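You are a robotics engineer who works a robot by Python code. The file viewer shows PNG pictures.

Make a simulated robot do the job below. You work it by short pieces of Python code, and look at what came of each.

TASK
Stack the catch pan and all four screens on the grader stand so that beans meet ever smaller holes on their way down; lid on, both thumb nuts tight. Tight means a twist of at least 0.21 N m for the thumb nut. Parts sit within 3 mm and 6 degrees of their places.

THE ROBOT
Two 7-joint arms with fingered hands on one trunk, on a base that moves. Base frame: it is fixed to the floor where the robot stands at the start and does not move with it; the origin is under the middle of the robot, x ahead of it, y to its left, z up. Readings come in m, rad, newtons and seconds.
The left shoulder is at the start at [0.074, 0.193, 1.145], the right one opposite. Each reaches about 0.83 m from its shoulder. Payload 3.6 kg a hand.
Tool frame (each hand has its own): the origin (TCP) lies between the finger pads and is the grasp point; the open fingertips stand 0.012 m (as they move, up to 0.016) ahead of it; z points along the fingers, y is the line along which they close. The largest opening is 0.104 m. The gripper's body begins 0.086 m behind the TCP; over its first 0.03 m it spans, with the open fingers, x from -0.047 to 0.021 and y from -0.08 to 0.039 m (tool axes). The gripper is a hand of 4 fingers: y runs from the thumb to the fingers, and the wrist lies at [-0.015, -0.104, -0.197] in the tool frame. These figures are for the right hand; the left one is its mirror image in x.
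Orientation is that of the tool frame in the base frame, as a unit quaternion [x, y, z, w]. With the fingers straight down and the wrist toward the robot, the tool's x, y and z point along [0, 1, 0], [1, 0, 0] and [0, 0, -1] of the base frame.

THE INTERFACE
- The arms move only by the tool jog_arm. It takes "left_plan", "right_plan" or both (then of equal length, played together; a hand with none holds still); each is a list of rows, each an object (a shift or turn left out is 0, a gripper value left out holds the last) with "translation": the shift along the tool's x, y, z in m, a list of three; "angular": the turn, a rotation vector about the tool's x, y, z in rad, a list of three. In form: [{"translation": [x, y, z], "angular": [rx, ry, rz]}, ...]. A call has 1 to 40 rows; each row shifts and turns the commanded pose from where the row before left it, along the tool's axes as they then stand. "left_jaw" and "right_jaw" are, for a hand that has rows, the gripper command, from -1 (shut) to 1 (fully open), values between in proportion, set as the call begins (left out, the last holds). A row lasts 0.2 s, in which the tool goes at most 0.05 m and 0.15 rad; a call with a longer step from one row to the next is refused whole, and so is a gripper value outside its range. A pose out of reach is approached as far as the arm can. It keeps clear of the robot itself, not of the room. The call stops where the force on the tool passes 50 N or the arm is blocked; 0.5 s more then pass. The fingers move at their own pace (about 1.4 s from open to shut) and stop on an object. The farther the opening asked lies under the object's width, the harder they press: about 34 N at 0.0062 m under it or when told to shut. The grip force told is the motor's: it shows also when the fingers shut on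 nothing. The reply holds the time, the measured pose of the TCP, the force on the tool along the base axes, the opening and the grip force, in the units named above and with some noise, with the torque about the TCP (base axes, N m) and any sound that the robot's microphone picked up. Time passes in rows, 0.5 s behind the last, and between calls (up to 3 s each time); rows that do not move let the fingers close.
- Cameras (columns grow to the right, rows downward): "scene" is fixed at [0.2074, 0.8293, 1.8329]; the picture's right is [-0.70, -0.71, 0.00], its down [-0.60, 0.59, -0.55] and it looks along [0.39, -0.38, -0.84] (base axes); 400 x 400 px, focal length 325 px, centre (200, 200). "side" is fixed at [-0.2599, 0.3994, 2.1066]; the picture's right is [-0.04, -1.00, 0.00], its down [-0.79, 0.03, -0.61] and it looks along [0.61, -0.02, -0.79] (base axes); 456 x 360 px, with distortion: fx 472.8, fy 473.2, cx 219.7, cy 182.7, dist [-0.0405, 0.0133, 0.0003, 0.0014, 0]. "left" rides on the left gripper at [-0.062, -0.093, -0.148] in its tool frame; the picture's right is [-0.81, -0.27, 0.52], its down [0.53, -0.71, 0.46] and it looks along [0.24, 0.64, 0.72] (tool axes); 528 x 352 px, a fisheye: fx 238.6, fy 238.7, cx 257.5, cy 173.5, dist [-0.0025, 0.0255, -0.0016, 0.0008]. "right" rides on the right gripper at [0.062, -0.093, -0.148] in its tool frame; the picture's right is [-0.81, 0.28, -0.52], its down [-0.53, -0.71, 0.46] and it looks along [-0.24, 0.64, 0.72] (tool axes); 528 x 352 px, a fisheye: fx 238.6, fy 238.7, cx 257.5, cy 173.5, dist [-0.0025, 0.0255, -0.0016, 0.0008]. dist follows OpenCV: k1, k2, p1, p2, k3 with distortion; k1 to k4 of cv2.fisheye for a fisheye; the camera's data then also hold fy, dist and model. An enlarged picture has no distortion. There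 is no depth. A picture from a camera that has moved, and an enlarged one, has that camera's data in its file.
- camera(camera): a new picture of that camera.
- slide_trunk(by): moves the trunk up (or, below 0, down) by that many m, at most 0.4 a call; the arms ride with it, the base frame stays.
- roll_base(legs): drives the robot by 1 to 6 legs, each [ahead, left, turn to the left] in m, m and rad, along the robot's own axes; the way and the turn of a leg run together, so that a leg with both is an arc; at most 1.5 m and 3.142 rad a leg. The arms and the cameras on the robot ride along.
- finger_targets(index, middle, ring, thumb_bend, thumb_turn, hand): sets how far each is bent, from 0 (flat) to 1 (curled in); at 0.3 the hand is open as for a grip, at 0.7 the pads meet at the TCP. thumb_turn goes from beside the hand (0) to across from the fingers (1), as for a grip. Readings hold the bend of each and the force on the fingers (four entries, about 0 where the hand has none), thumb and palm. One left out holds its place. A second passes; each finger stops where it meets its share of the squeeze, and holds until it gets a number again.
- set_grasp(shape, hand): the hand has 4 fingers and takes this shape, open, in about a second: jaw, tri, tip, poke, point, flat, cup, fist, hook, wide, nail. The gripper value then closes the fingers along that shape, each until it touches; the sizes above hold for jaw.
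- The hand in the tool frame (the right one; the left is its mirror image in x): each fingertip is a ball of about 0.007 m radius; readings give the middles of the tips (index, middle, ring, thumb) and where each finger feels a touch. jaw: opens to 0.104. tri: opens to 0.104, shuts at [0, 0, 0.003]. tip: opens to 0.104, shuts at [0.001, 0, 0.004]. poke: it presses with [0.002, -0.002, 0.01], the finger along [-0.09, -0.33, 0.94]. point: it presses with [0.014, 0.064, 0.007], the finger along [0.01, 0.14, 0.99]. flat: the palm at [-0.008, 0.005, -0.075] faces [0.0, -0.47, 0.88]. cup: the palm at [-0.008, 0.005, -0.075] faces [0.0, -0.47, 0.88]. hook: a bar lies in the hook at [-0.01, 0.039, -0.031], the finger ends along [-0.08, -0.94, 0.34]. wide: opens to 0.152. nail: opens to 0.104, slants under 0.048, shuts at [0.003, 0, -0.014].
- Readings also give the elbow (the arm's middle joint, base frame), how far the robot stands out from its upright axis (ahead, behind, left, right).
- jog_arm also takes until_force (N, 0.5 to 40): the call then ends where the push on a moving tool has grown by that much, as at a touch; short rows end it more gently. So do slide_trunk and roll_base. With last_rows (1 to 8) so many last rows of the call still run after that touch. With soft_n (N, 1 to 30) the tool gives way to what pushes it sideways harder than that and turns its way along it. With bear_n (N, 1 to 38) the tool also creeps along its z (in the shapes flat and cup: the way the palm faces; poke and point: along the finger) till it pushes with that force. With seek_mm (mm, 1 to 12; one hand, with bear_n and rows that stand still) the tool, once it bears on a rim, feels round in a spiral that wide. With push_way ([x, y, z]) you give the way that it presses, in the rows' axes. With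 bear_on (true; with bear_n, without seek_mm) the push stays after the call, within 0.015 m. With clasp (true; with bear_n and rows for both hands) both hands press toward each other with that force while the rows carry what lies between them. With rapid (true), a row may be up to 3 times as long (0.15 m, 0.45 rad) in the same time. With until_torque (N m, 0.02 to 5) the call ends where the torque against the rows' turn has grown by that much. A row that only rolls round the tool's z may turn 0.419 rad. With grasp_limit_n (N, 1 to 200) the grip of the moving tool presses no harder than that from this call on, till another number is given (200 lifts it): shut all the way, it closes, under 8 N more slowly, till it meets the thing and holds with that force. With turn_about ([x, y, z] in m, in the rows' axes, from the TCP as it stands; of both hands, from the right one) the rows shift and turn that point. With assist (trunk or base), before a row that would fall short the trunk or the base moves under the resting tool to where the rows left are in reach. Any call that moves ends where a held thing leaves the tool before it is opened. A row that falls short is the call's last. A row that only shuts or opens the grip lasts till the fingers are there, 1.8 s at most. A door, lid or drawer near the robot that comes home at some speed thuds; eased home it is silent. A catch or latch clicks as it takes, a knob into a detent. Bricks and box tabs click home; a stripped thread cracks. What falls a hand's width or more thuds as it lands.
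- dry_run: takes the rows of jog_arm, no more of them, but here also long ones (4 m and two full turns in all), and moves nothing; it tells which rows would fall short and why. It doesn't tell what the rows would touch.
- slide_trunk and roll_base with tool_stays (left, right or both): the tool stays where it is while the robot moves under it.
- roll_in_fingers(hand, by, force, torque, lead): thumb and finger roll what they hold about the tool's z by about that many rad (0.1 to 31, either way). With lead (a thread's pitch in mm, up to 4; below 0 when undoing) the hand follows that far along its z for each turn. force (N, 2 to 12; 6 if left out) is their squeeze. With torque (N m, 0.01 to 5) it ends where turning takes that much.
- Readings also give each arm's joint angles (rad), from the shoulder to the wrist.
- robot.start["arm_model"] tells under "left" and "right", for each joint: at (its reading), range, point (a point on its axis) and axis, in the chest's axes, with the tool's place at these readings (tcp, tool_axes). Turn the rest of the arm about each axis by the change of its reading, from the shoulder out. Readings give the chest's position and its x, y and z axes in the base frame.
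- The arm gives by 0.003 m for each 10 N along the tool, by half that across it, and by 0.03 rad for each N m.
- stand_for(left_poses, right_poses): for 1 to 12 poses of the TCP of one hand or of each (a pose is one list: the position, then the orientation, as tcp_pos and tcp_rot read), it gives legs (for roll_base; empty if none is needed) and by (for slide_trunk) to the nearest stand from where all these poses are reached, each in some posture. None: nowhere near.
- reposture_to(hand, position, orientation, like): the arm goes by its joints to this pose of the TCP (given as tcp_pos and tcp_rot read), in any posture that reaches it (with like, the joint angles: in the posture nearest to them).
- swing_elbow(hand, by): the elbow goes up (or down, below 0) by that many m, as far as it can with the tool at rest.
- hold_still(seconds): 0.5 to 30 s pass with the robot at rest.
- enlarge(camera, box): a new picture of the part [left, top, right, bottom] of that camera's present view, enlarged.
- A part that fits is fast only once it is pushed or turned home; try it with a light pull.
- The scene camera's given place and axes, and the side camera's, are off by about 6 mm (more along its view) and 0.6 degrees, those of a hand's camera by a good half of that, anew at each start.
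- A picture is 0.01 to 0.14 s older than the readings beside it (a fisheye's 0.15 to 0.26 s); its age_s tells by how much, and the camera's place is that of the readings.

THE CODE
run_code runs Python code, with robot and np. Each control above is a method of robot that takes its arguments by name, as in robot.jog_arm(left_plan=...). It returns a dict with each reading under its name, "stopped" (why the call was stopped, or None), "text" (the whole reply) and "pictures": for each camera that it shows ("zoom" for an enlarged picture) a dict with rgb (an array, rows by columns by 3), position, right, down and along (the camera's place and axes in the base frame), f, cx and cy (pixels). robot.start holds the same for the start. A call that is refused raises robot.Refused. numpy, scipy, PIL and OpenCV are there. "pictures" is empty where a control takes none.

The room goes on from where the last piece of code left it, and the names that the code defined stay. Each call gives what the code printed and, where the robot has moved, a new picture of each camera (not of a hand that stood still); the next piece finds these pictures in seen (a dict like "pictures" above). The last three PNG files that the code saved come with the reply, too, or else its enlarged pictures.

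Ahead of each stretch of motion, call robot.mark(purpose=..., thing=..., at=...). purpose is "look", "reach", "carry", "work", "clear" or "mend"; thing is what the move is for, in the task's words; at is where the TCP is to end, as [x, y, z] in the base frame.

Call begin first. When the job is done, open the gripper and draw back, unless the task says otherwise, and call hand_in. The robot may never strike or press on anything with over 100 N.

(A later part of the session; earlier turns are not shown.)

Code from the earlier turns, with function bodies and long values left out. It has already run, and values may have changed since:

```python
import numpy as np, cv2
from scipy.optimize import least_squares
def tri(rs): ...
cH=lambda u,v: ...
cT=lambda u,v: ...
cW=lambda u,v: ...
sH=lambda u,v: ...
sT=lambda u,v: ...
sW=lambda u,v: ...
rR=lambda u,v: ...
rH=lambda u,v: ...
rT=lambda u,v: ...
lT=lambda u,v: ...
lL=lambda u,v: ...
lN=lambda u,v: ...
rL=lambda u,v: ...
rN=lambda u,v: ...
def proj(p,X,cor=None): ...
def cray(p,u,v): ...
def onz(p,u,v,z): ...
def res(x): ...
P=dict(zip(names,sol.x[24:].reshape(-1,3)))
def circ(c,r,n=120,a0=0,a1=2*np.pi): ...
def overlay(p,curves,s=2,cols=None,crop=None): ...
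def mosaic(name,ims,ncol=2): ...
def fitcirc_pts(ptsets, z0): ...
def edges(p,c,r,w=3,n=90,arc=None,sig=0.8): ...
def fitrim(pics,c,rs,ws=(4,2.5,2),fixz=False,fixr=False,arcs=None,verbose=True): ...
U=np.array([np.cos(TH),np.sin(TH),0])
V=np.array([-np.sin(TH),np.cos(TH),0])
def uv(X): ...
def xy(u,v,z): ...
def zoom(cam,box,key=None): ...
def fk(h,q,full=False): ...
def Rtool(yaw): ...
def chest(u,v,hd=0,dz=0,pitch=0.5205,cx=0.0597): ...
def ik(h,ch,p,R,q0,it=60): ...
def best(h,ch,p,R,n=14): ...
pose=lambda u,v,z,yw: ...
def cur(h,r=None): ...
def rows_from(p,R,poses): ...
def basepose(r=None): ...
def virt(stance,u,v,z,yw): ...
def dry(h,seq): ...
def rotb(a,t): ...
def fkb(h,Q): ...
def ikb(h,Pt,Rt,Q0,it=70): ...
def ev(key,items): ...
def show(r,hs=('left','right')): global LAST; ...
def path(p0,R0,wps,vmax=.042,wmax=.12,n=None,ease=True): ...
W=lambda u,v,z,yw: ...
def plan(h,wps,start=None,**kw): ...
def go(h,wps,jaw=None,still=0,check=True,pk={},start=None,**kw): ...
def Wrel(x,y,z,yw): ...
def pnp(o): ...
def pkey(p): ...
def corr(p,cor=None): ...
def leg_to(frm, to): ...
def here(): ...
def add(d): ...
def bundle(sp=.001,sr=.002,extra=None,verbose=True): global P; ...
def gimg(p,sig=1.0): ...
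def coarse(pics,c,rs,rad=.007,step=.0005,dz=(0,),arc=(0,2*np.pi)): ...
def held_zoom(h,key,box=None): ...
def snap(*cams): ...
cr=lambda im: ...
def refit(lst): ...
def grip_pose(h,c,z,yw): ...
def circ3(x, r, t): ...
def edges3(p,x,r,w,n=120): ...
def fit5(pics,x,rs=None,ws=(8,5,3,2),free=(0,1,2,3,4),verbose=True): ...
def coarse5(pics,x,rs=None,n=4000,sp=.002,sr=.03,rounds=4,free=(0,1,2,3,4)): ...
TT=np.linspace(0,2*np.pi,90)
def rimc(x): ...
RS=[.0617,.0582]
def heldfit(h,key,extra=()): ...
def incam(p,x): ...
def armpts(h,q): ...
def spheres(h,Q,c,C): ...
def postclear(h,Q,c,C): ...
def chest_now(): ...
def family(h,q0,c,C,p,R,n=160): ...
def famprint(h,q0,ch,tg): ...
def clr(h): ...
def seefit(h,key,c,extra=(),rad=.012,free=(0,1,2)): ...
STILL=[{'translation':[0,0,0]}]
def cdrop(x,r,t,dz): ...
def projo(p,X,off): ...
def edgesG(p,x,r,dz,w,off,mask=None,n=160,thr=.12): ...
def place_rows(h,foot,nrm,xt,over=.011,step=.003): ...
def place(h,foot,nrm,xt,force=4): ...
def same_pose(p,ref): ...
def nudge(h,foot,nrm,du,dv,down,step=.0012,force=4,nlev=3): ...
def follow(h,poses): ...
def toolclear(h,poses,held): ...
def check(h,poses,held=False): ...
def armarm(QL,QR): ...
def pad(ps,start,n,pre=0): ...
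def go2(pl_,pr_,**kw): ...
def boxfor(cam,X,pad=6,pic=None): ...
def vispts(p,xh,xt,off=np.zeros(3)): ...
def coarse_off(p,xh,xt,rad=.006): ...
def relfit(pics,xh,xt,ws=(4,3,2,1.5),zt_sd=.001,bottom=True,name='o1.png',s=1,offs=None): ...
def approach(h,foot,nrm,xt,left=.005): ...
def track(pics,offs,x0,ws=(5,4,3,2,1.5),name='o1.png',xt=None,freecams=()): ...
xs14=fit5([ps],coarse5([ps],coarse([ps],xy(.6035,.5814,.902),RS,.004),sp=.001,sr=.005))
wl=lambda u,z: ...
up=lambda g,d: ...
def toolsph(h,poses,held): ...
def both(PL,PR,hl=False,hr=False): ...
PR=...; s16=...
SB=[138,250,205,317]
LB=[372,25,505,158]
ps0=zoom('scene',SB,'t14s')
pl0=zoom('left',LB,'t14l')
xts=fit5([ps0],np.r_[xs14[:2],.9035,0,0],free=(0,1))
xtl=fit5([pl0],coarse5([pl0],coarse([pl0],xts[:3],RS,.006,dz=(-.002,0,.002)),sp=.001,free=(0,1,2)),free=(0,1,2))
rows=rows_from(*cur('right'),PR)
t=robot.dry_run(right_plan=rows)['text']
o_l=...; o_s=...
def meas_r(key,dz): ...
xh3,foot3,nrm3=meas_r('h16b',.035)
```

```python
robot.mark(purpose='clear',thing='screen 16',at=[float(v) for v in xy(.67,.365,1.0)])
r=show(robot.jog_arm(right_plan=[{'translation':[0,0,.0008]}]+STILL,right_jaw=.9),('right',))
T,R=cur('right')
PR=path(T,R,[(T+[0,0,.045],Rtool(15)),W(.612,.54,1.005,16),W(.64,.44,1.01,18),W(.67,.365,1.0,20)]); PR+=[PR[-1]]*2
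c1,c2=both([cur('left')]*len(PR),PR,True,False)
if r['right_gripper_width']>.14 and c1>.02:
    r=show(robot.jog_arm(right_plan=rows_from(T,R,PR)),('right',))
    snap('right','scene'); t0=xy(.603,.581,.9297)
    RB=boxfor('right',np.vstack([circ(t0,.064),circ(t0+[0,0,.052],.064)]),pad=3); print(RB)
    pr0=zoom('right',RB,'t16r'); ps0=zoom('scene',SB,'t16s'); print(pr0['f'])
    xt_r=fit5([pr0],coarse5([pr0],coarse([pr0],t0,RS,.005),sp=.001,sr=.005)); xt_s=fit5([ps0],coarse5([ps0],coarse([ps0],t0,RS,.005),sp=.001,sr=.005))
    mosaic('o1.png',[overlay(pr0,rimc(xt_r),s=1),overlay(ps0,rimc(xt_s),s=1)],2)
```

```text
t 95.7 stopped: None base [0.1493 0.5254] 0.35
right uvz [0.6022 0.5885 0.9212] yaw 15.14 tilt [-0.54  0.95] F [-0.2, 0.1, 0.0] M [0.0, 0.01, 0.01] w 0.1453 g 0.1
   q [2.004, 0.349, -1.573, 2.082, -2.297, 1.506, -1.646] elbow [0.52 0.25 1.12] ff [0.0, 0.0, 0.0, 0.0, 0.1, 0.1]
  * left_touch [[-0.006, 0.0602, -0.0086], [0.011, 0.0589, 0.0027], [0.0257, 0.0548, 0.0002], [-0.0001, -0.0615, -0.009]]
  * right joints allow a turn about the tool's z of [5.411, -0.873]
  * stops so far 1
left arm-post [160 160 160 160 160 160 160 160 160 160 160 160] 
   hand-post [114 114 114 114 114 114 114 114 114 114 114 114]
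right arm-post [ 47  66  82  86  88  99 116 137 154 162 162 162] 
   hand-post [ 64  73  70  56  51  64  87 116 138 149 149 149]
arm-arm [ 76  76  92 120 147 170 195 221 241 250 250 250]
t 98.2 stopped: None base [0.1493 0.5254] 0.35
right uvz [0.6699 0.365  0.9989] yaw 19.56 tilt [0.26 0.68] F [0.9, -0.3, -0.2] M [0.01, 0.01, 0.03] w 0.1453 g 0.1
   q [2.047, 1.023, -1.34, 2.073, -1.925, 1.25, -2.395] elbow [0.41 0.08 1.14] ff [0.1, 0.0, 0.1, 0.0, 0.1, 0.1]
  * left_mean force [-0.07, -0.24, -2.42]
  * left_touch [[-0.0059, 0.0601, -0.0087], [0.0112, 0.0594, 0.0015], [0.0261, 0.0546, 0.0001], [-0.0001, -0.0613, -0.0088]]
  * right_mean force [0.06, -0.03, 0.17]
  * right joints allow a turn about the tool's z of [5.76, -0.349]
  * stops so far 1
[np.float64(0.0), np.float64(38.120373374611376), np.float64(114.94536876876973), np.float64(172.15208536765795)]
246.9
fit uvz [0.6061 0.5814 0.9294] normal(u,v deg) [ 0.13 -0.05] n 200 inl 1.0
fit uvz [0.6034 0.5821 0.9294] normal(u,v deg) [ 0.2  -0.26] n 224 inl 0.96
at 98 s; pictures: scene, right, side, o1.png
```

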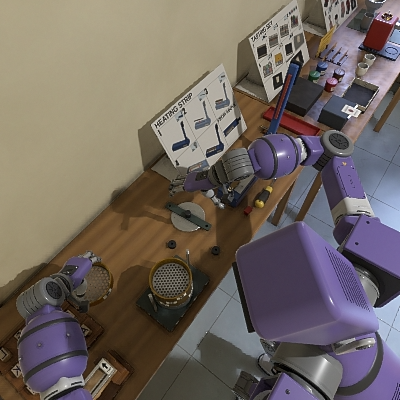

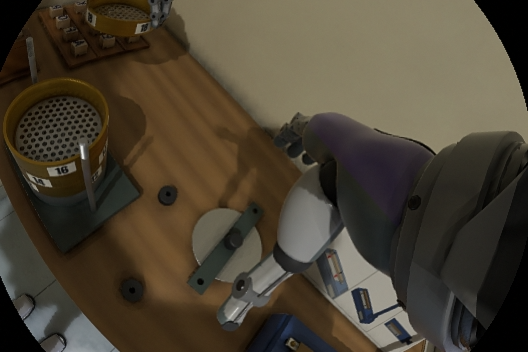

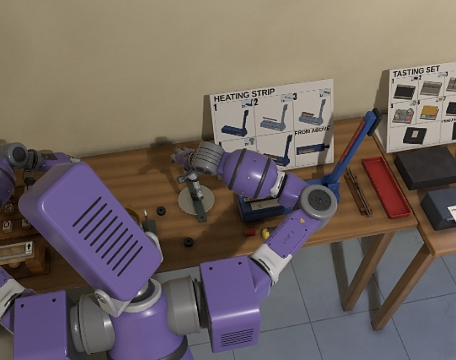

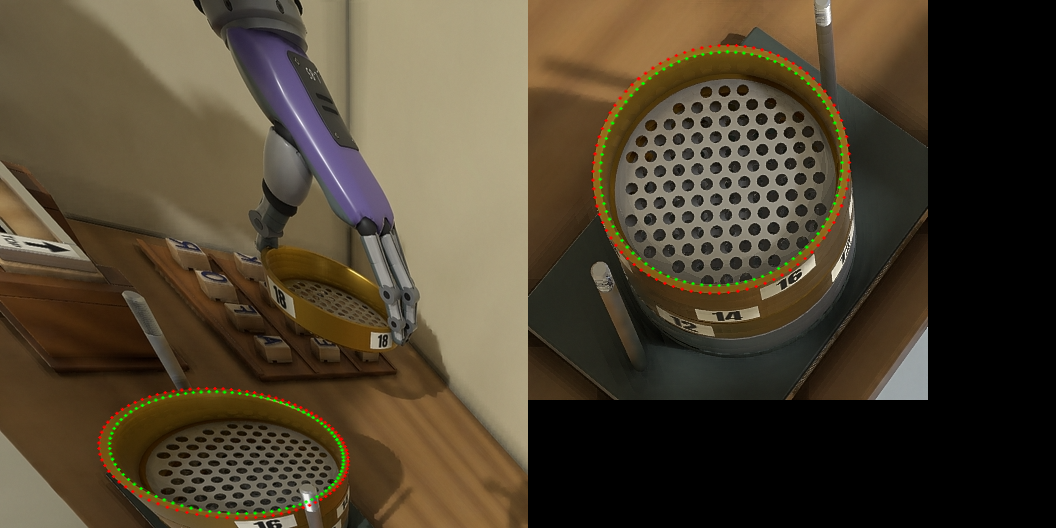

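```python
RB=[16,66,112,166]; pr0=zoom('right',RB,'t16r2'); print(pr0['f'])
xt_r=fit5([pr0],np.r_[xt_r[:3],0,0],ws=(4,3,2),free=(0,1,2))
pA=zoom('scene',[150,243,217,310],'postsR'); pB=zoom('scene',[125,262,192,329],'postsL'); pC=zoom('right',[62,118,110,215],'postRr')
T,R=cur('left'); tp=grip_pose('left',xy(.6025,.5815,0),.972,-10)
PL=path(T,R,[W(.745,.635,.975,-36),W(.685,.582,.982,-15),W(.635,.577,.979,-10),tp],vmax=.035); PL+=[PL[-1]]*2
c1,c2=both(PL,[cur('right')]*len(PL),True,False)
rows=rows_from(T,R,PL); t=robot.dry_run(left_plan=rows)['text']; print(t[:200])
if t.startswith('every') and c1>.01 and c2>.03:
    robot.mark(purpose='carry',thing='screen 18',at=[float(v) for v in tp[0]-[0,0,.026]])
    r=show(robot.jog_arm(left_plan=rows),('left',))
    def meas_l(key,c0=None):
        xh,ph=heldfit('left',key); p2=same_pose(zoom('right',RB),pr0)
        xr=fit5([p2],coarse5([p2],np.r_[xh[:3]+xy(.003,0,-.0015) if c0 is None else c0,xh[3:]],sp=.002,sr=.005))
        return track([ph,p2],[xr[:3]-xh[:3],np.zeros(3)],xr,xt=xt_r,freecams=(0,))+(xh,ph,p2)
    xh3,foot3,nrm3,xh,ph,p2=meas_l('h18')
    p1=zoom('left',boxfor('left',np.vstack([circ(t0,.065),circ(xh[:3],.065)])),'q1')
    _=relfit([p1,p2],xh3,xt_r,ws=(3,2,1.5),offs=[xh3[:3]-xh[:3],np.zeros(3)])
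```

```text
531.1
fit uvz [0.606  0.5813 0.9295] normal(u,v deg) [0. 0.] n 199 inl 0.95
left arm-post [154 140 128 120 112 104  98  92  82  77  76  76  76] 
   hand-post [108  99  89  74  56  42  38  40  22  14  13  13  13]
right arm-post [162 162 162 162 162 162 162 162 162 162 162 162 162] 
   hand-post [148 148 148 148 148 148 148 148 148 148 148 148 148]
arm-arm [241 224 204 182 161 143 123  97  91  97 102 102 102]
every row is in reach
left fingertips at the last pose, as now bent (base frame): [[0.568, 0.656, 0.973], [0.567, 0.674, 0.97], [0.562, 0.69, 0.971], [0.435, 0.665, 0.975]]
t 101.0 stopped: None base [0.1493 0.5254] 0.35
left uvz [0.6022 0.5777 0.9721] yaw -10.07 tilt [ 0.16 -0.03] F [0.3, 0.7, -2.0] M [-0.05, -0.03, 0.0] w 0.1152 g 15.0
   q [2.478, 0.667, -1.892, 2.297, 1.077, -1.255, 1.574] elbow [0.47 0.89 1.24] ff [10.4, 6.1, 4.9, 0.0, 21.0, 0.0]
  * left_mean force [-0.4, -0.18, -1.87]
  * left_touch [[-0.0064, 0.0586, -0.009], [0.0114, 0.0581, 0.0017], [0.0255, 0.0555, 0.0005], [0.0, -0.0619, -0.0087]]
  * right_mean force [-0.06, -0.14, 0.18]
  * left joints allow a turn about the tool's z of [4.014, -1.745]
  * stops so far 1
fit uvz [0.6015 0.5798 0.982 ] normal(u,v deg) [-0.23  0.63] n 171 inl 0.93
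in tool [ 0.0019 -0.0009 -0.0099] tilt in tool [-0.5825  0.1791]
fit uvz [0.6043 0.5805 0.9812] normal(u,v deg) [-0.4   0.46] n 148 inl 0.88
rim [0.6042 0.5803 0.9814] normal [-0.34  0.51] [('l', 111, 0.92), ('l', 115, 0.94), ('l', 30, 0.83), ('r', 91, 0.96), ('r', 104, 0.88), ('r', 46, 1.0)]
target-foot (mm) [  1.55   1.27 -21.92]
held rim [0.6029 0.58   0.9818] normal [-0.34  0.53] target [0.6046 0.5817 0.9294] cam offs [ 1.3  0.5 -0.2 -1.2 -0.5  0.3]
target-foot (mm) [  1.46   1.93 -22.33] [('l', 0, 111, 0.95), ('l', 1, 38, 0.97), ('l', 0, 117, 0.92), ('l', 1, 14, 1.0), ('l', 0, 32, 0.84), ('r', 0, 91, 0.96), ('r', 1, 65, 0.83), ('r', 0, 104, 0.85), ('r', 1, 50, 0.68), ('r', 0, 46, 1.0)]
at 101 s; pictures: scene, left, side, o1.png
```

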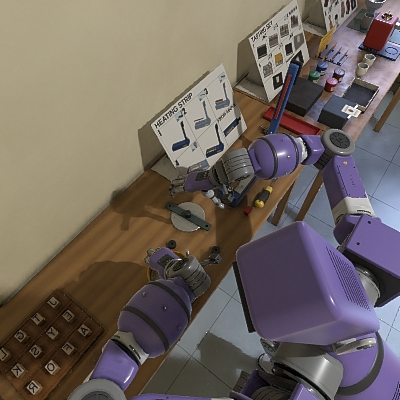

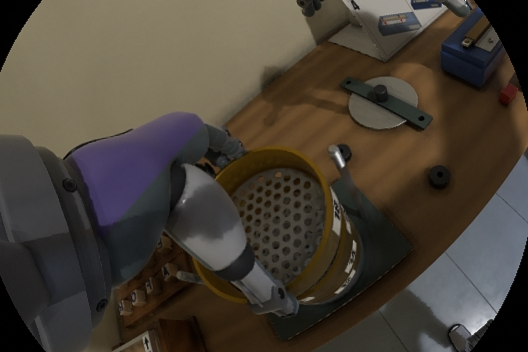

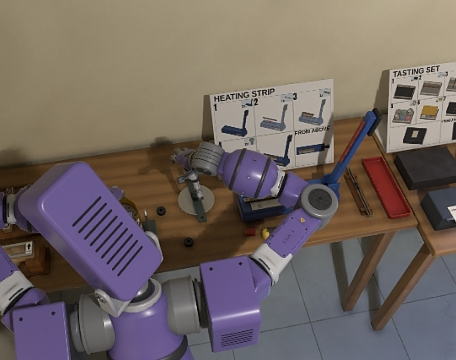

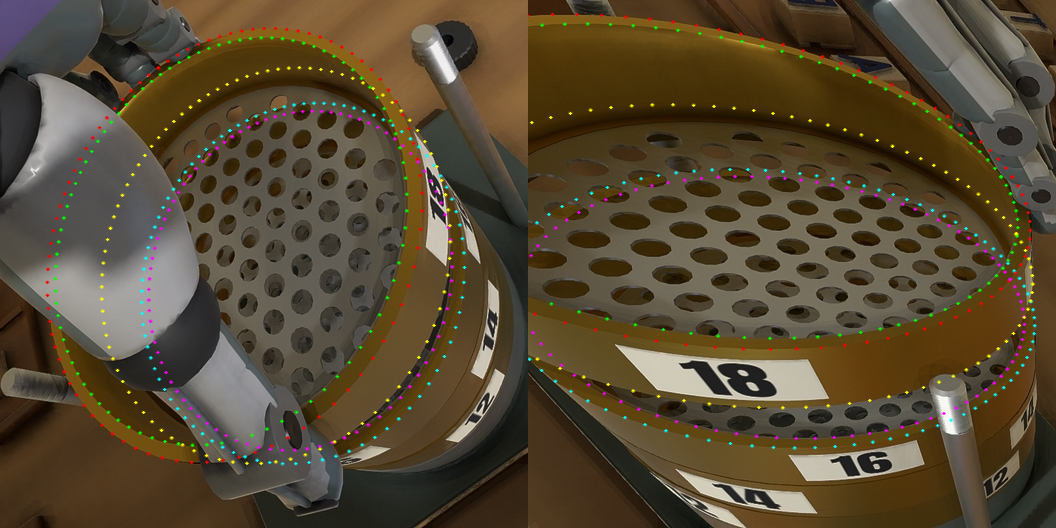

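```python
r=approach('left',foot3,nrm3,np.r_[xt_r[:3]+.0003*V,0,0])
xh3,foot3,nrm3,xh,ph,p2=meas_l('h18b',xt_r[:3]+[0,0,.035])
```

```text
t 102.3 stopped: None base [0.1493 0.5254] 0.35
left uvz [0.6033 0.5775 0.9541] yaw -10.23 tilt [-0.01  0.41] F [0.4, 0.1, -1.4] M [-0.02, 0.05, 0.01] w 0.1152 g 15.1
   q [2.436, 0.658, -1.913, 2.29, 1.026, -1.251, 1.588] elbow [0.47 0.89 1.23] ff [10.3, 6.1, 4.9, 0.0, 21.0, 0.0]
  * left_mean force [-0.42, 0.02, -1.99]
  * left_touch [[-0.0061, 0.0582, -0.0093], [0.0109, 0.0585, 0.002], [0.0254, 0.0549, -0.0002], [0.0002, -0.0613, -0.0085]]
  * right_mean force [-0.09, 0.06, -0.09]
  * left joints allow a turn about the tool's z of [4.014, -1.745]
  * stops so far 1
fit uvz [0.6035 0.581  0.9648] normal(u,v deg) [-0.02  0.12] n 166 inl 0.9
in tool [ 0.0035 -0.0005 -0.0107] tilt in tool [-0.5175  0.1297]
fit uvz [0.6054 0.581  0.9632] normal(u,v deg) [0.16 0.  ] n 156 inl 0.9
rim [0.6053 0.5807 0.9634] normal [0.09 0.13] [('l', 116, 0.9), ('l', 115, 0.91), ('l', 30, 0.83), ('r', 104, 0.97), ('r', 113, 0.85), ('r', 51, 0.98)]
target-foot (mm) [ 0.68  0.7  -3.96]
at 102 s; pictures: scene, left, side, o1.png
```

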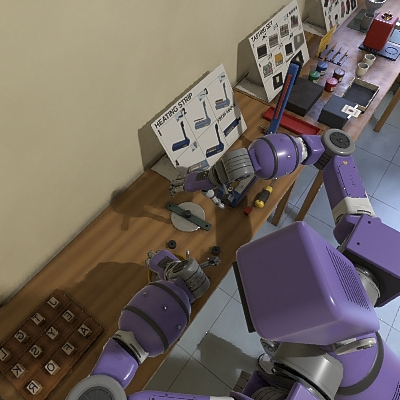

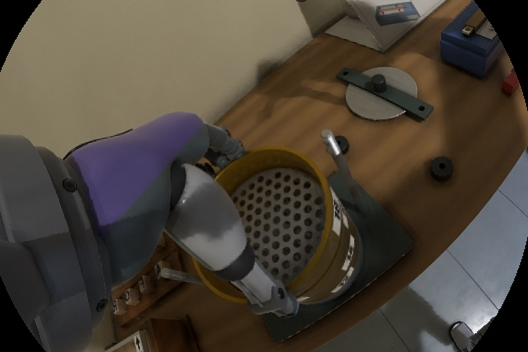

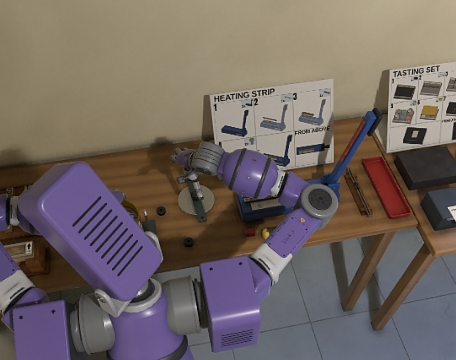

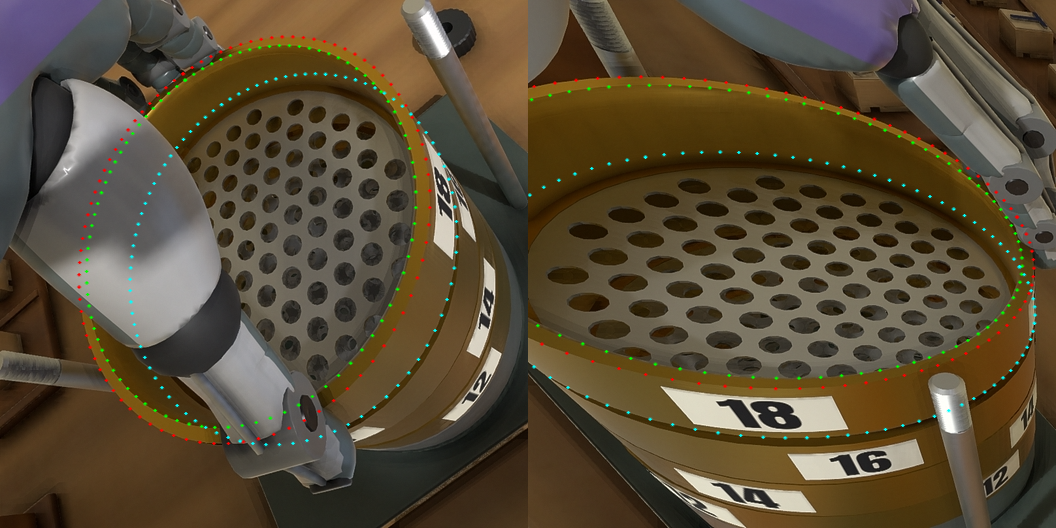

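```python
r=nudge('left',foot3,nrm3,.0003,.0007,.016,step=.002,nlev=2)
xh4,foot4,nrm4,xh,ph,p2=meas_l('h18c',xt_r[:3]+[0,0,.027])
```

```text
t 104.4 stopped: stopped in row 8 (left hand): the force on the tool changed by as much as was asked; the commanded pose now lies on the row's line, as far along as the tool got base [0.1493 0.5254] 0.35
left uvz [0.6037 0.5779 0.9465] yaw -10.23 tilt [-0.01  0.41] F [-0.4, -0.1, 0.3] M [-0.01, 0.03, -0.01] w 0.1152 g 14.3
   q [2.417, 0.658, -1.92, 2.29, 1.0, -1.25, 1.595] elbow [0.48 0.89 1.22] ff [10.3, 6.1, 5.0, 0.1, 21.1, 0.1]
  * left_touch [[-0.006, 0.0586, -0.0091], [0.0111, 0.0589, 0.0022], [0.0258, 0.0546, -0.0003], [0.0, -0.0613, -0.0093]]
  * left joints allow a turn about the tool's z of [4.014, -1.745]
  * stops so far 1
  * stopped in row 8 (left hand) the force on the tool changed by as much as was asked; the commanded pose now lies on the row's line, as far along as the tool got
down 7.59999999999994
fit uvz [0.6035 0.5816 0.9572] normal(u,v deg) [ 0.02 -0.03] n 167 inl 0.91
in tool [ 0.0037 -0.0008 -0.0107] tilt in tool [-0.3817  0.0644]
fit uvz [0.6058 0.5817 0.9561] normal(u,v deg) [ 0.15 -0.28] n 160 inl 0.88
rim [0.6057 0.5816 0.9562] normal [ 0.07 -0.19] [('l', 114, 0.96), ('l', 111, 0.95), ('l', 25, 0.88), ('r', 98, 0.95), ('r', 114, 0.8), ('r', 6, 0.67)]
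target-foot (mm) [ 0.3  -0.35  3.27]
at 104 s; pictures: scene, left, side, o1.png
```

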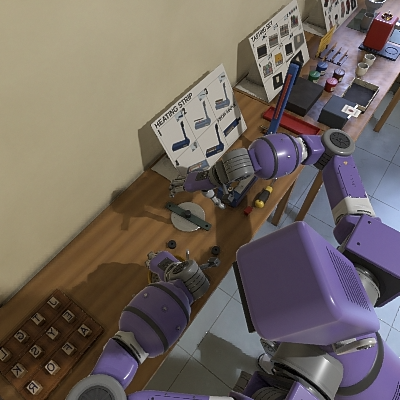

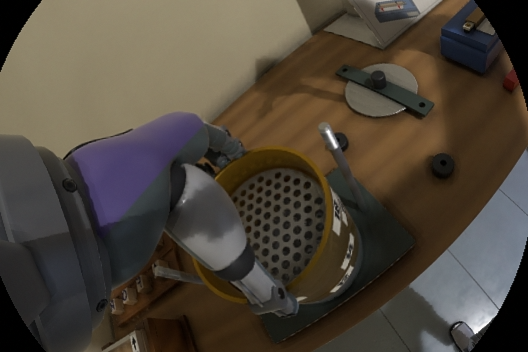

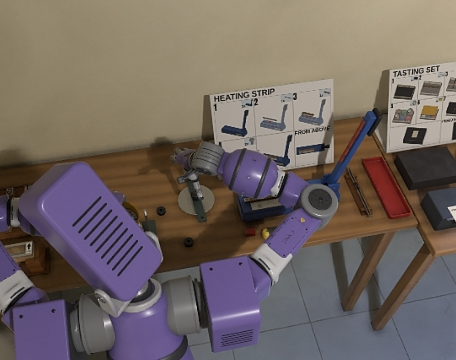

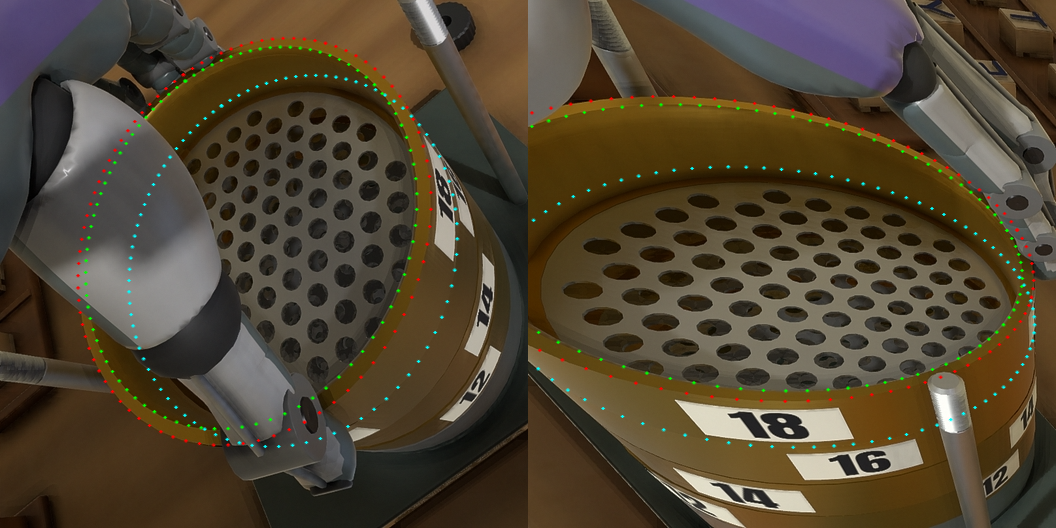

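```python
robot.mark(purpose='clear',thing='screen 18',at=[float(v) for v in xy(.76,.72,1.0)])
r=show(robot.jog_arm(left_plan=STILL,left_jaw=.9),('left',))
snap('right','scene')
a=zoom('right',[182,198,274,296],'rLid'); b=zoom('right',[148,175,188,215],'rN1'); c=zoom('right',[112,270,152,310],'rN2'); d=zoom('scene',[155,190,222,257],'cLid')
allP=np.array([P[k] for k in ('holeF','holeN','knob','nut1','nut2','postRtop','postLtop')])
mosaic('o1.png',[overlay(p,[allP],s=1) for p in (a,b,c,d)],2)
```

```text
t 105.7 stopped: None base [0.1493 0.5254] 0.35
left uvz [0.6037 0.5779 0.9465] yaw -10.23 tilt [-0.01  0.41] F [-1.1, -0.6, 0.2] M [0.0, -0.01, -0.01] w 0.1431 g 0.0
   q [2.417, 0.658, -1.92, 2.292, 0.998, -1.25, 1.595] elbow [0.48 0.89 1.22] ff [0.0, 0.0, 0.0, 0.0, 0.0, 0.1]
  * left_mean force [-0.02, -0.03, -0.03]
  * right_mean force [-0.06, 0.26, 0.27]
  * left joints allow a turn about the tool's z of [4.014, -1.745]
  * stops so far 1
at 106 s; pictures: scene, left, side, o1.png
```

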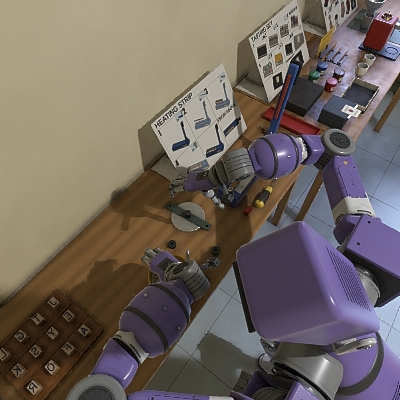

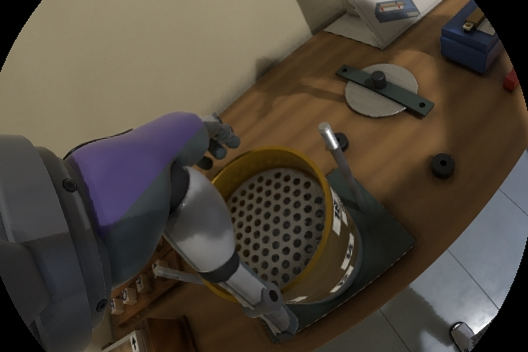

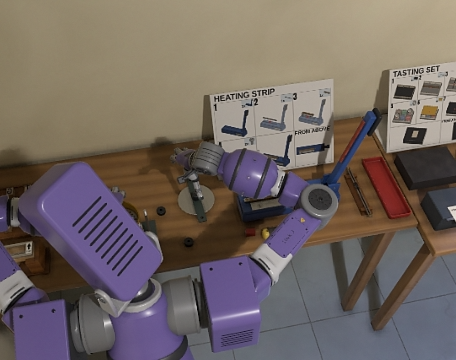

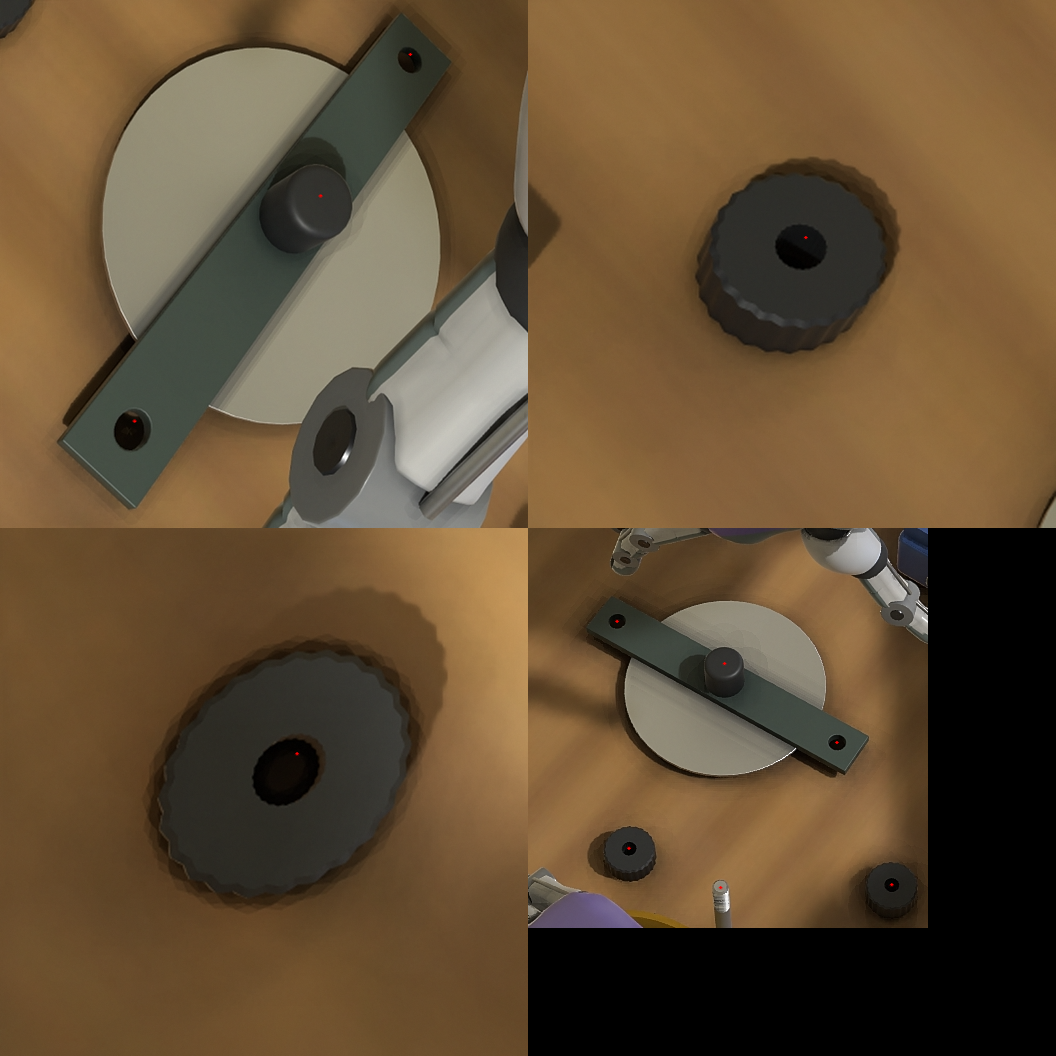

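```python
def dia(p,pts,z):
    X=np.array([onz(p,u,v,z) for u,v in pts]); s=least_squares(lambda y:np.hypot(X[:,0]-y[0],X[:,1]-y[1])-y[2],[*X.mean(0)[:2],.01]); return np.r_[s.x[:2],z],s.x[2]
for nm,p,pts,z in [('holeN',a,[(114,431),(151,428),(135,408),(130,451)],.8134),('holeF',a,[(398,60),(422,59),(410,47),(410,73)],.8134),
 ('disc',a,[(255,47),(103,220),(441,245),(280,424),(140,110),(135,335)],.808),('knobtop',a,[(315,164),(352,198),(282,200),(320,228)],.8335),
 ('nut1',b,[(712-528,255),(887-528,245),(800-528,174),(797-528,325)],.8134),('nut1hole',b,[(776-528,248),(826-528,245),(801-528,225),(800-528,269)],.8134),
 ('nut2',c,[(160,805-528),(412,740-528),(325,648-528),(250,897-528)],.8134),('nut2hole',c,[(252,780-528),(320,763-528),(295,738-528),(277,805-528)],.8134)]:
    cc,rad=dia(p,pts,z); print(nm,uv(cc),round(2000*rad,1))
print('bar width',np.linalg.norm(onz(a,61,440,.8134)-onz(a,135,506,.8134)),'length',np.linalg.norm(onz(a,61,440,.8134)-onz(a,401,13,.8134)))
LIDC=(P['holeF']+P['holeN'])/2; d=uv(P['holeF']-P['holeN']); lidang=np.degrees(np.arctan2(d[1],d[0])); print(uv(LIDC),lidang)
T,R=cur('left')
PL=path(T,R,[(T+[0,0,.045],Rtool(-11)),W(.68,.62,1.015,-30),W(.755,.72,1.005,-65)])
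gl=(np.array([LIDC[0],LIDC[1],.875])+Rtool(-45)[:,0]*.002,Rtool(-45))
PR=path(*cur('right'),[W(.712,.347,.94,-20),gl]); n=max(len(PL),len(PR))+2
PL=pad(PL,cur('left'),n); PR=pad(PR,cur('right'),n); c1,c2=both(PL,PR)
if c1>.02 and c2>.04:
    robot.mark(purpose='reach',thing='lid',at=[float(v) for v in gl[0]-[0,0,.048]])
    r=show(robot.set_grasp(shape='tri',hand='right'),('right',))
    r=go2(PL,PR,right_jaw=0.0); print(r['right_fingertips'])
```

```text
holeN [0.6521 0.3305 0.8134] 10.8
holeF [0.8119 0.3419 0.8134] 10.9
disc [0.732  0.3362 0.808 ] 123.0
knobtop [0.7326 0.3379 0.8335] 22.7
nut1 [0.7081 0.4579 0.8134] 29.2
nut1hole [0.7082 0.4581 0.8134] 8.4
nut2 [0.5731 0.387  0.8134] 29.9
nut2hole [0.5726 0.3871 0.8134] 8.0
bar width 0.027377362017460254 length 0.18746474400040275
[0.7341 0.3374 0.8129] 4.166725123858988
left arm-post [ 67  91  98 104 112 121 134 147 161 170 174 174 174 174] 
   hand-post [ 78  85  57  31  26  44  71 101 131 152 162 162 162 162]
right arm-post [161 160 159 147 134 122 111 103  98  96  89  84  84  84] 
   hand-post [147 142 136 131 126 121 118 115 114 115 116 117 117 117]
arm-arm [102  97 109 127 149 172 175 177 176 174 171 167 167 167]
t 106.6 stopped: None base [0.1493 0.5254] 0.35
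right uvz [0.6689 0.3652 0.9985] yaw 19.72 tilt [0.28 0.51] F [0.7, -0.5, 0.2] M [0.0, -0.03, 0.02] w 0.0992 g 0.1
   q [2.068, 1.028, -1.374, 2.077, -1.923, 1.236, -2.386] elbow [0.41 0.08 1.14] ff [0.1, 0.1, 0.0, 0.0, 0.0, 0.0]
  * stops so far 1
t 109.6 stopped: None base [0.1493 0.5254] 0.35
left uvz [0.7546 0.7208 1.0037] yaw -64.66 tilt [-0.19 -0.26] F [0.8, -0.7, 0.2] M [-0.01, -0.04, -0.02] w 0.1444 g 0.1
   q [2.218, 0.813, -1.613, 1.281, 2.065, -1.147, -0.738] elbow [0.45 0.92 1.18] ff [0.0, 0.1, 0.0, 0.1, 0.0, 0.1]
right uvz [0.7362 0.3393 0.8749] yaw -45.20 tilt [-0.18  0.18] F [0.1, -0.9, 0.8] M [0.0, 0.03, 0.0] w 0.052 g 0.1
   q [1.869, 0.651, -1.506, 1.696, -2.374, 1.689, -1.33] elbow [0.48 0.17 1.09] ff [0.0, 0.0, 0.0, 0.0, 0.1, 0.0]
  * left_mean force [-0.12, -0.05, 0.2]
  * right_mean force [0.01, -0.28, -0.28]
  * left joints allow a turn about the tool's z of [0.873, -3.316]
  * right joints allow a turn about the tool's z of [1.745, -1.396]
  * stops so far 1
[[0.0093, 0.0326, 0.0036], [-0.009, 0.0326, 0.0033], [-0.0252, -0.0066, -0.0549], [0.0004, -0.034, 0.0031]]
at 110 s; pictures: scene, right, left, side
```

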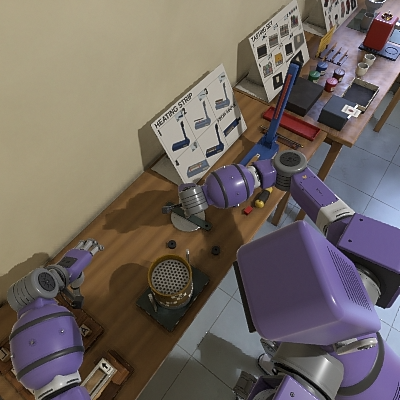

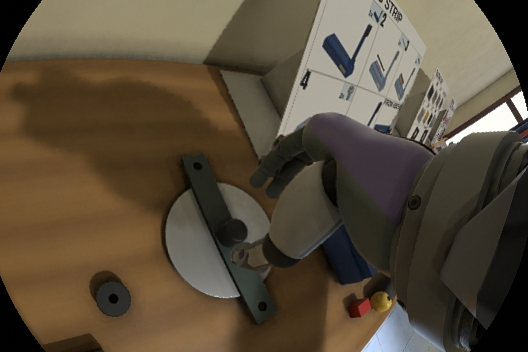

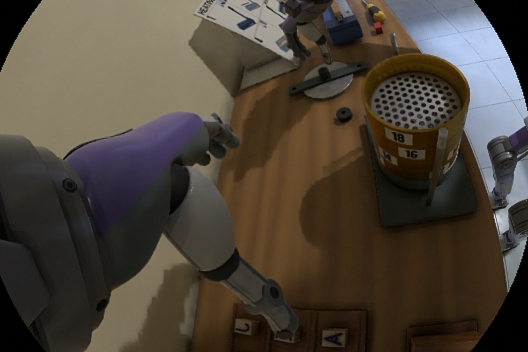

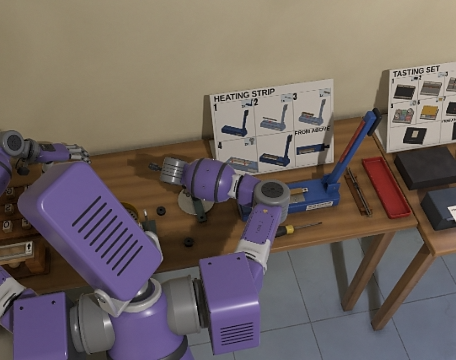

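```python
snap('right','left','scene')
pa=zoom('right',[160,150,290,328],'rLid2')
xd=fit5([pa],coarse5([pa],np.r_[LIDC[:2],.8075],rs=[.0615],sp=.0015,free=(0,1,2)),rs=[.0615],free=(0,1,2),ws=(4,3,2))
hF=fit5([pa],coarse5([pa],P['holeF'],rs=[.0055],sp=.0015,free=(0,1)),rs=[.0055],free=(0,1),ws=(2,1.5)); hN=fit5([pa],coarse5([pa],P['holeN'],rs=[.0055],sp=.0015,free=(0,1)),rs=[.0055],free=(0,1),ws=(2,1.5))
print(uv((hF[:3]+hN[:3])/2),np.linalg.norm(hF[:3]-hN[:3]))
ps18=zoom('scene',[136,246,203,313],'t18s'); x18s=fit5([ps18],coarse5([ps18],coarse([ps18],xy(.603,.582,.9555),RS,.004),sp=.001,sr=.005))
pl18=zoom('left',[360,45,475,150],'t18l'); x18l=fit5([pl18],coarse5([pl18],coarse([pl18],xy(.603,.582,.9555),RS,.006,dz=(-.002,0,.002)),sp=.001,sr=.005))
plL=zoom('left',[422,112,462,152],'pLl'); plR=zoom('left',[378,20,414,56],'pRl'); psR=zoom('scene',[160,230,227,297],'pRs')
PT=np.array([P['postRtop'],P['postLtop']])
mosaic('o1.png',[overlay(pa,[circ3(xd,.0615,TT),circ3(hF,.0055,TT[::4]),circ3(hN,.0055,TT[::4])],s=1),overlay(pl18,rimc(x18l)+[PT],s=1),overlay(plL,[PT],s=1),overlay(plR,[PT],s=1)],2)
mosaic('o2.png',[overlay(ps18,[PT],s=2),overlay(psR,[PT],s=2)],2)
```

```text
fit uvz [0.7343 0.3383 0.8063] normal(u,v deg) [0. 0.] n 85 inl 0.89
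fit uvz [0.8136 0.3442 0.8129] normal(u,v deg) [0. 0.] n 98 inl 0.83
fit uvz [0.6548 0.3331 0.8129] normal(u,v deg) [0. 0.] n 74 inl 0.77
[0.7342 0.3386 0.8129] 0.15918421377906294
fit uvz [0.6034 0.5816 0.9553] normal(u,v deg) [ 0.2  -0.16] n 229 inl 0.97
fit uvz [0.6031 0.5791 0.9562] normal(u,v deg) [0.01 0.04] n 231 inl 0.9
at 110 s; pictures: o1.png, o2.png
```

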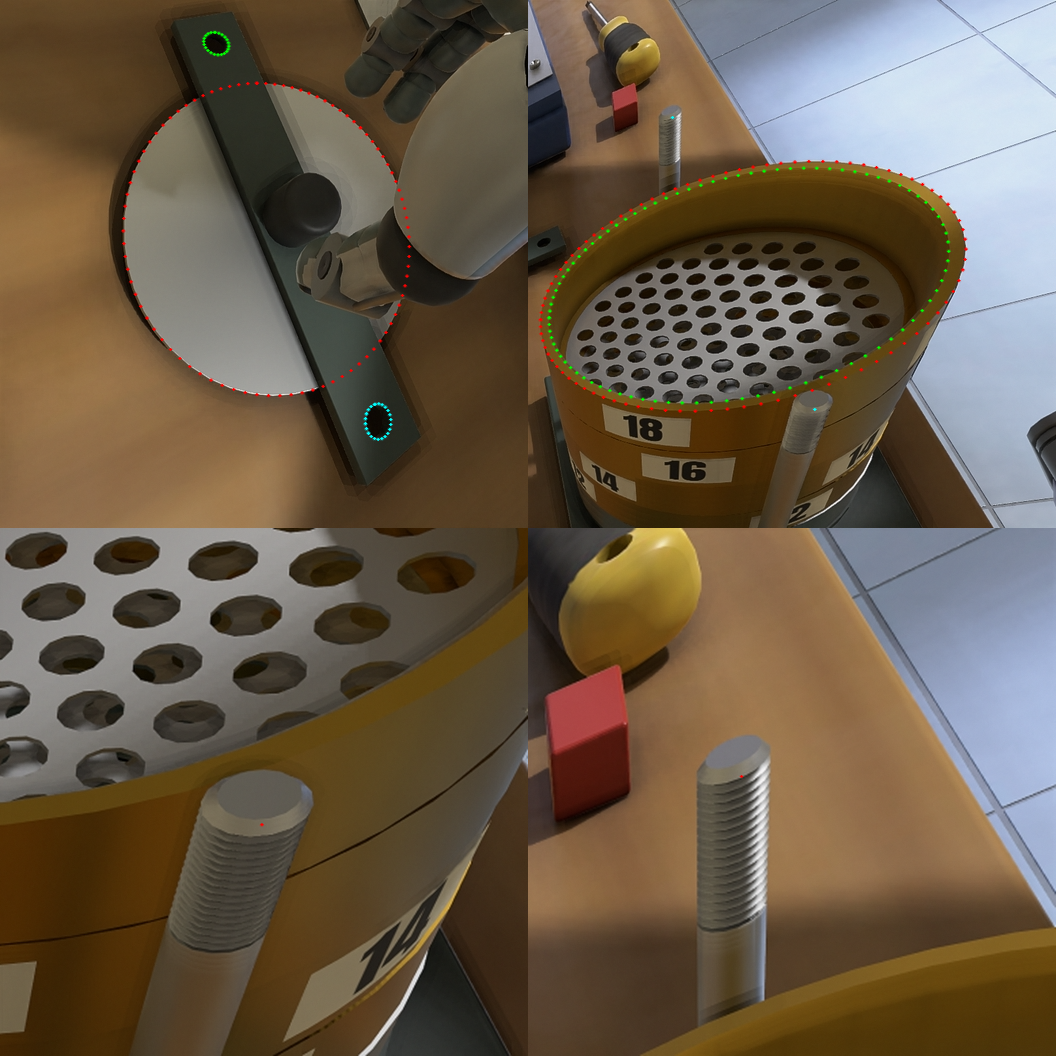

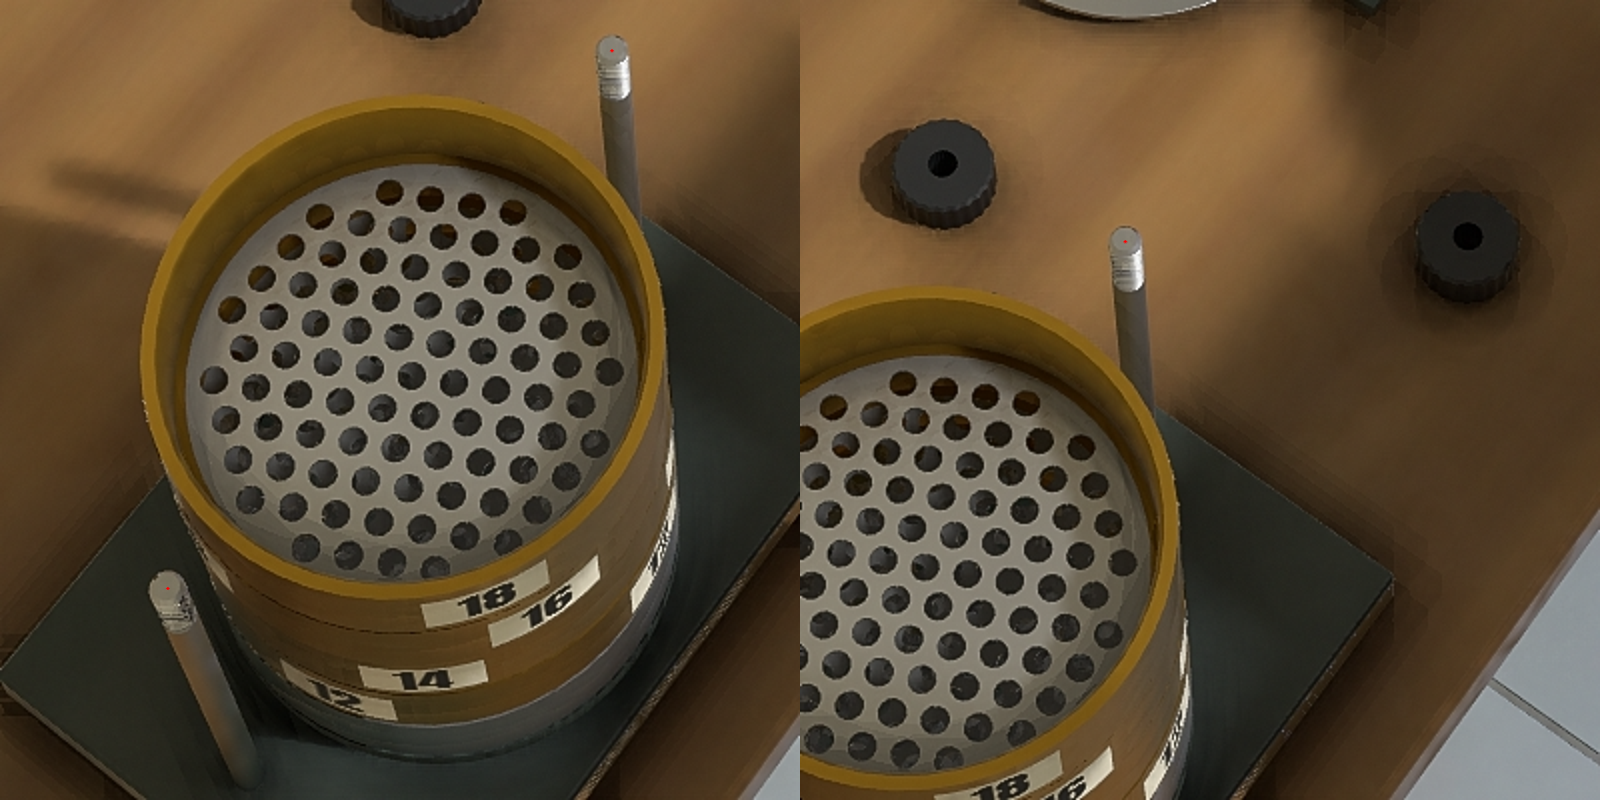

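```python
o_l=x18s[:3]-x18l[:3]
def rayo(p,u,v,off=np.zeros(3)):
    o,d=cray(p,u,v); return o+off,d
PL_,e1=tri([rayo(plL,260.5,267.5,o_l),rayo(ps18,167.5/2,587/2)]); PR_,e2=tri([rayo(plR,207.5,225.5,o_l),rayo(ps18,612.5/2,50/2)])
print(uv(PL_),e1,uv(PR_),e2,np.linalg.norm(PL_-PR_),'mid',uv((PL_+PR_)/2),'rim',uv(x18s[:3]))
kc=np.r_[(hF[:2]+hN[:2])/2*.5+LIDC[:2]*.5,.8275]
g=(kc-Rtool(-45)[:,1]*.001,Rtool(-45))
r=go('right',[g],pk=dict(vmax=.016),still=1)
if r and not r['stopped'] and np.linalg.norm(r['right_contact_force'])<3:
    r=show(robot.jog_arm(right_plan=STILL,right_jaw=-1,grasp_limit_n=20),('right',)); print(r['right_fingertips'])
    snap('right'); pa=zoom('right',[150,110,300,340],'rLid3')
```

```text
[0.6016 0.6626 0.9795] [np.float64(0.1), np.float64(0.1)] [0.6014 0.5023 0.9797] [np.float64(0.3), np.float64(0.3)] 0.16027982282735231 mid [0.6015 0.5824 0.9796] rim [0.6034 0.5816 0.9553]
t 110.9 stopped: None base [0.1493 0.5254] 0.35
right uvz [0.7314 0.3368 0.8284] yaw -45.10 tilt [ 0.11 -0.33] F [0.7, 0.4, 0.6] M [0.02, 0.0, 0.0] w 0.052 g 0.2
   q [1.794, 0.642, -1.553, 1.665, -2.447, 1.618, -1.286] elbow [0.48 0.17 1.07] ff [0.1, 0.0, 0.0, 0.0, 0.1, 0.0]
  * right joints allow a turn about the tool's z of [1.745, -1.396]
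  * stops so far 1
t 113.2 stopped: None base [0.1493 0.5254] 0.35
right uvz [0.7314 0.3366 0.8286] yaw -45.10 tilt [ 0.11 -0.33] F [0.7, 0.0, 0.9] M [0.02, 0.02, 0.01] w 0.0158 g 14.2
   q [1.794, 0.642, -1.553, 1.665, -2.449, 1.618, -1.286] elbow [0.48 0.17 1.07] ff [7.0, 6.0, 0.0, 0.0, 12.0, 0.1]
  * left_mean force [-0.27, -0.18, 0.16]
  * right_mean force [0.16, -0.13, 0.22]
  * right_touch [[0.0062, 0.0101, 0.0037], [-0.006, 0.0095, 0.0038], None, [0.0001, -0.0108, 0.0033]]
  * right joints allow a turn about the tool's z of [1.745, -1.396]
  * stops so far 1
[[0.009, 0.0137, 0.0049], [-0.0091, 0.0139, 0.0043], [-0.0245, -0.007, -0.0609], [0.0004, -0.0177, 0.0031]]
at 113 s; pictures: scene, right, side, 366_zoom.png
```

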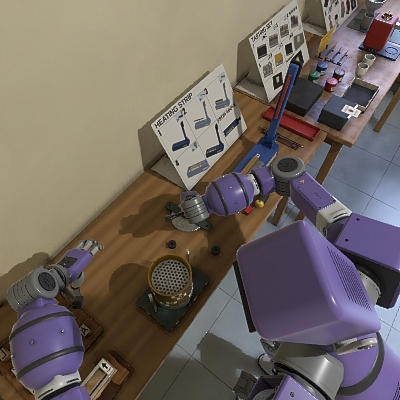

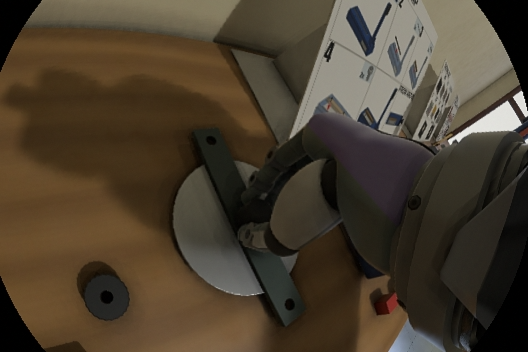

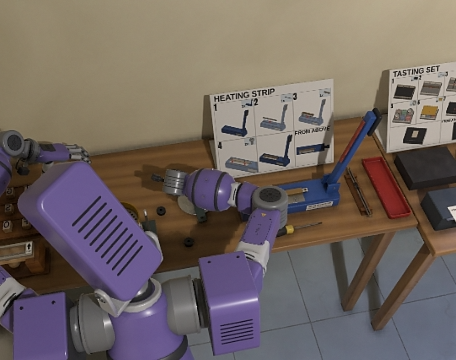

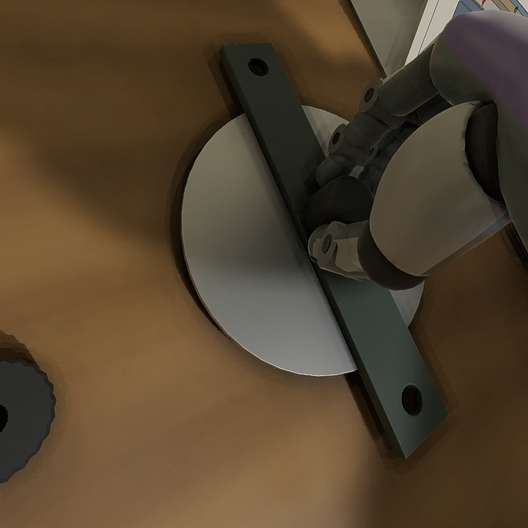

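```python
PM=(PL_+PR_)/2; T,R=cur('right'); yw1=-45.1+90-lidang
tp=(np.r_[PM[:2]+.0005*U[:2],1.016],Rtool(yw1))
PR=path(T,R,[(T+[0,.002,.05],Rtool(-42)),W(.712,.372,.98,-12),W(.665,.465,1.036,20),W(.612,.565,1.03,38),tp],vmax=.035,wmax=.11); PR+=[PR[-1]]*3
c1,c2=both([cur('left')]*len(PR),PR)
rows=rows_from(T,R,PR); t=robot.dry_run(right_plan=rows)['text']; print(t[:200])
if t.startswith('every') and c2>.03:
    robot.mark(purpose='carry',thing='lid',at=[float(v) for v in np.r_[PM[:2],.979]])
    r=show(robot.jog_arm(right_plan=rows),('right',))
    snap('right','left','scene'); pa=zoom('right',[150,100,320,340],'rLid4'); ps=zoom('scene',[136,240,213,317],'sLid'); pl=zoom('left',[360,10,480,150],'lLid')
    mosaic('o1.png',[pa['rgb'],ps['rgb'],pl['rgb']],3)
```

```text
left arm-post [174 174 174 174 174 174 174 174 174 174 174 174 174 174 174 174 174 174 174 174 174] 
   hand-post [161 161 161 161 161 161 161 161 161 161 161 161 161 161 161 161 161 161 161 161 161]
right arm-post [ 64  78 101 108 116 124 134 145 149 147 144 139 130 120 114 114 111 107 107 107 107] 
   hand-post [117 116 115 112 109 107 104 101  97  92  87  81  71  60  54  57  61  61  61  61  61]
arm-arm [170 172 179 189 201 214 227 239 237 213 188 162 137 112  96  91  88  90  90  90  90]
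every row is in reach
right fingertips at the last pose, as now bent (base frame): [[0.504, 0.687, 1.011], [0.518, 0.676, 1.011], [0.517, 0.649, 1.076], [0.491, 0.658, 1.012]]
t 117.6 stopped: None base [0.1493 0.5254] 0.35
right uvz [0.6014 0.5825 1.0144] yaw 41.13 tilt [-0.25  0.27] F [0.4, -0.3, -2.4] M [0.0, -0.03, 0.0] w 0.0144 g 19.9
   q [2.094, 0.466, -1.354, 2.056, -1.958, 1.344, -2.244] elbow [0.52 0.22 1.15] ff [10.3, 9.6, 0.0, 0.0, 18.1, 0.0]
  * left_mean force [-0.41, -0.18, 0.36]
  * right_mean force [-0.1, 0.64, -3.1]
  * right_touch [[0.005, 0.0101, 0.0041], [-0.0066, 0.0102, 0.0053], None, [-0.0008, -0.0107, 0.0025]]
  * right joints allow a turn about the tool's z of [5.76, -0.524]
  * stops so far 1
at 118 s; pictures: scene, right, side, o1.png
```

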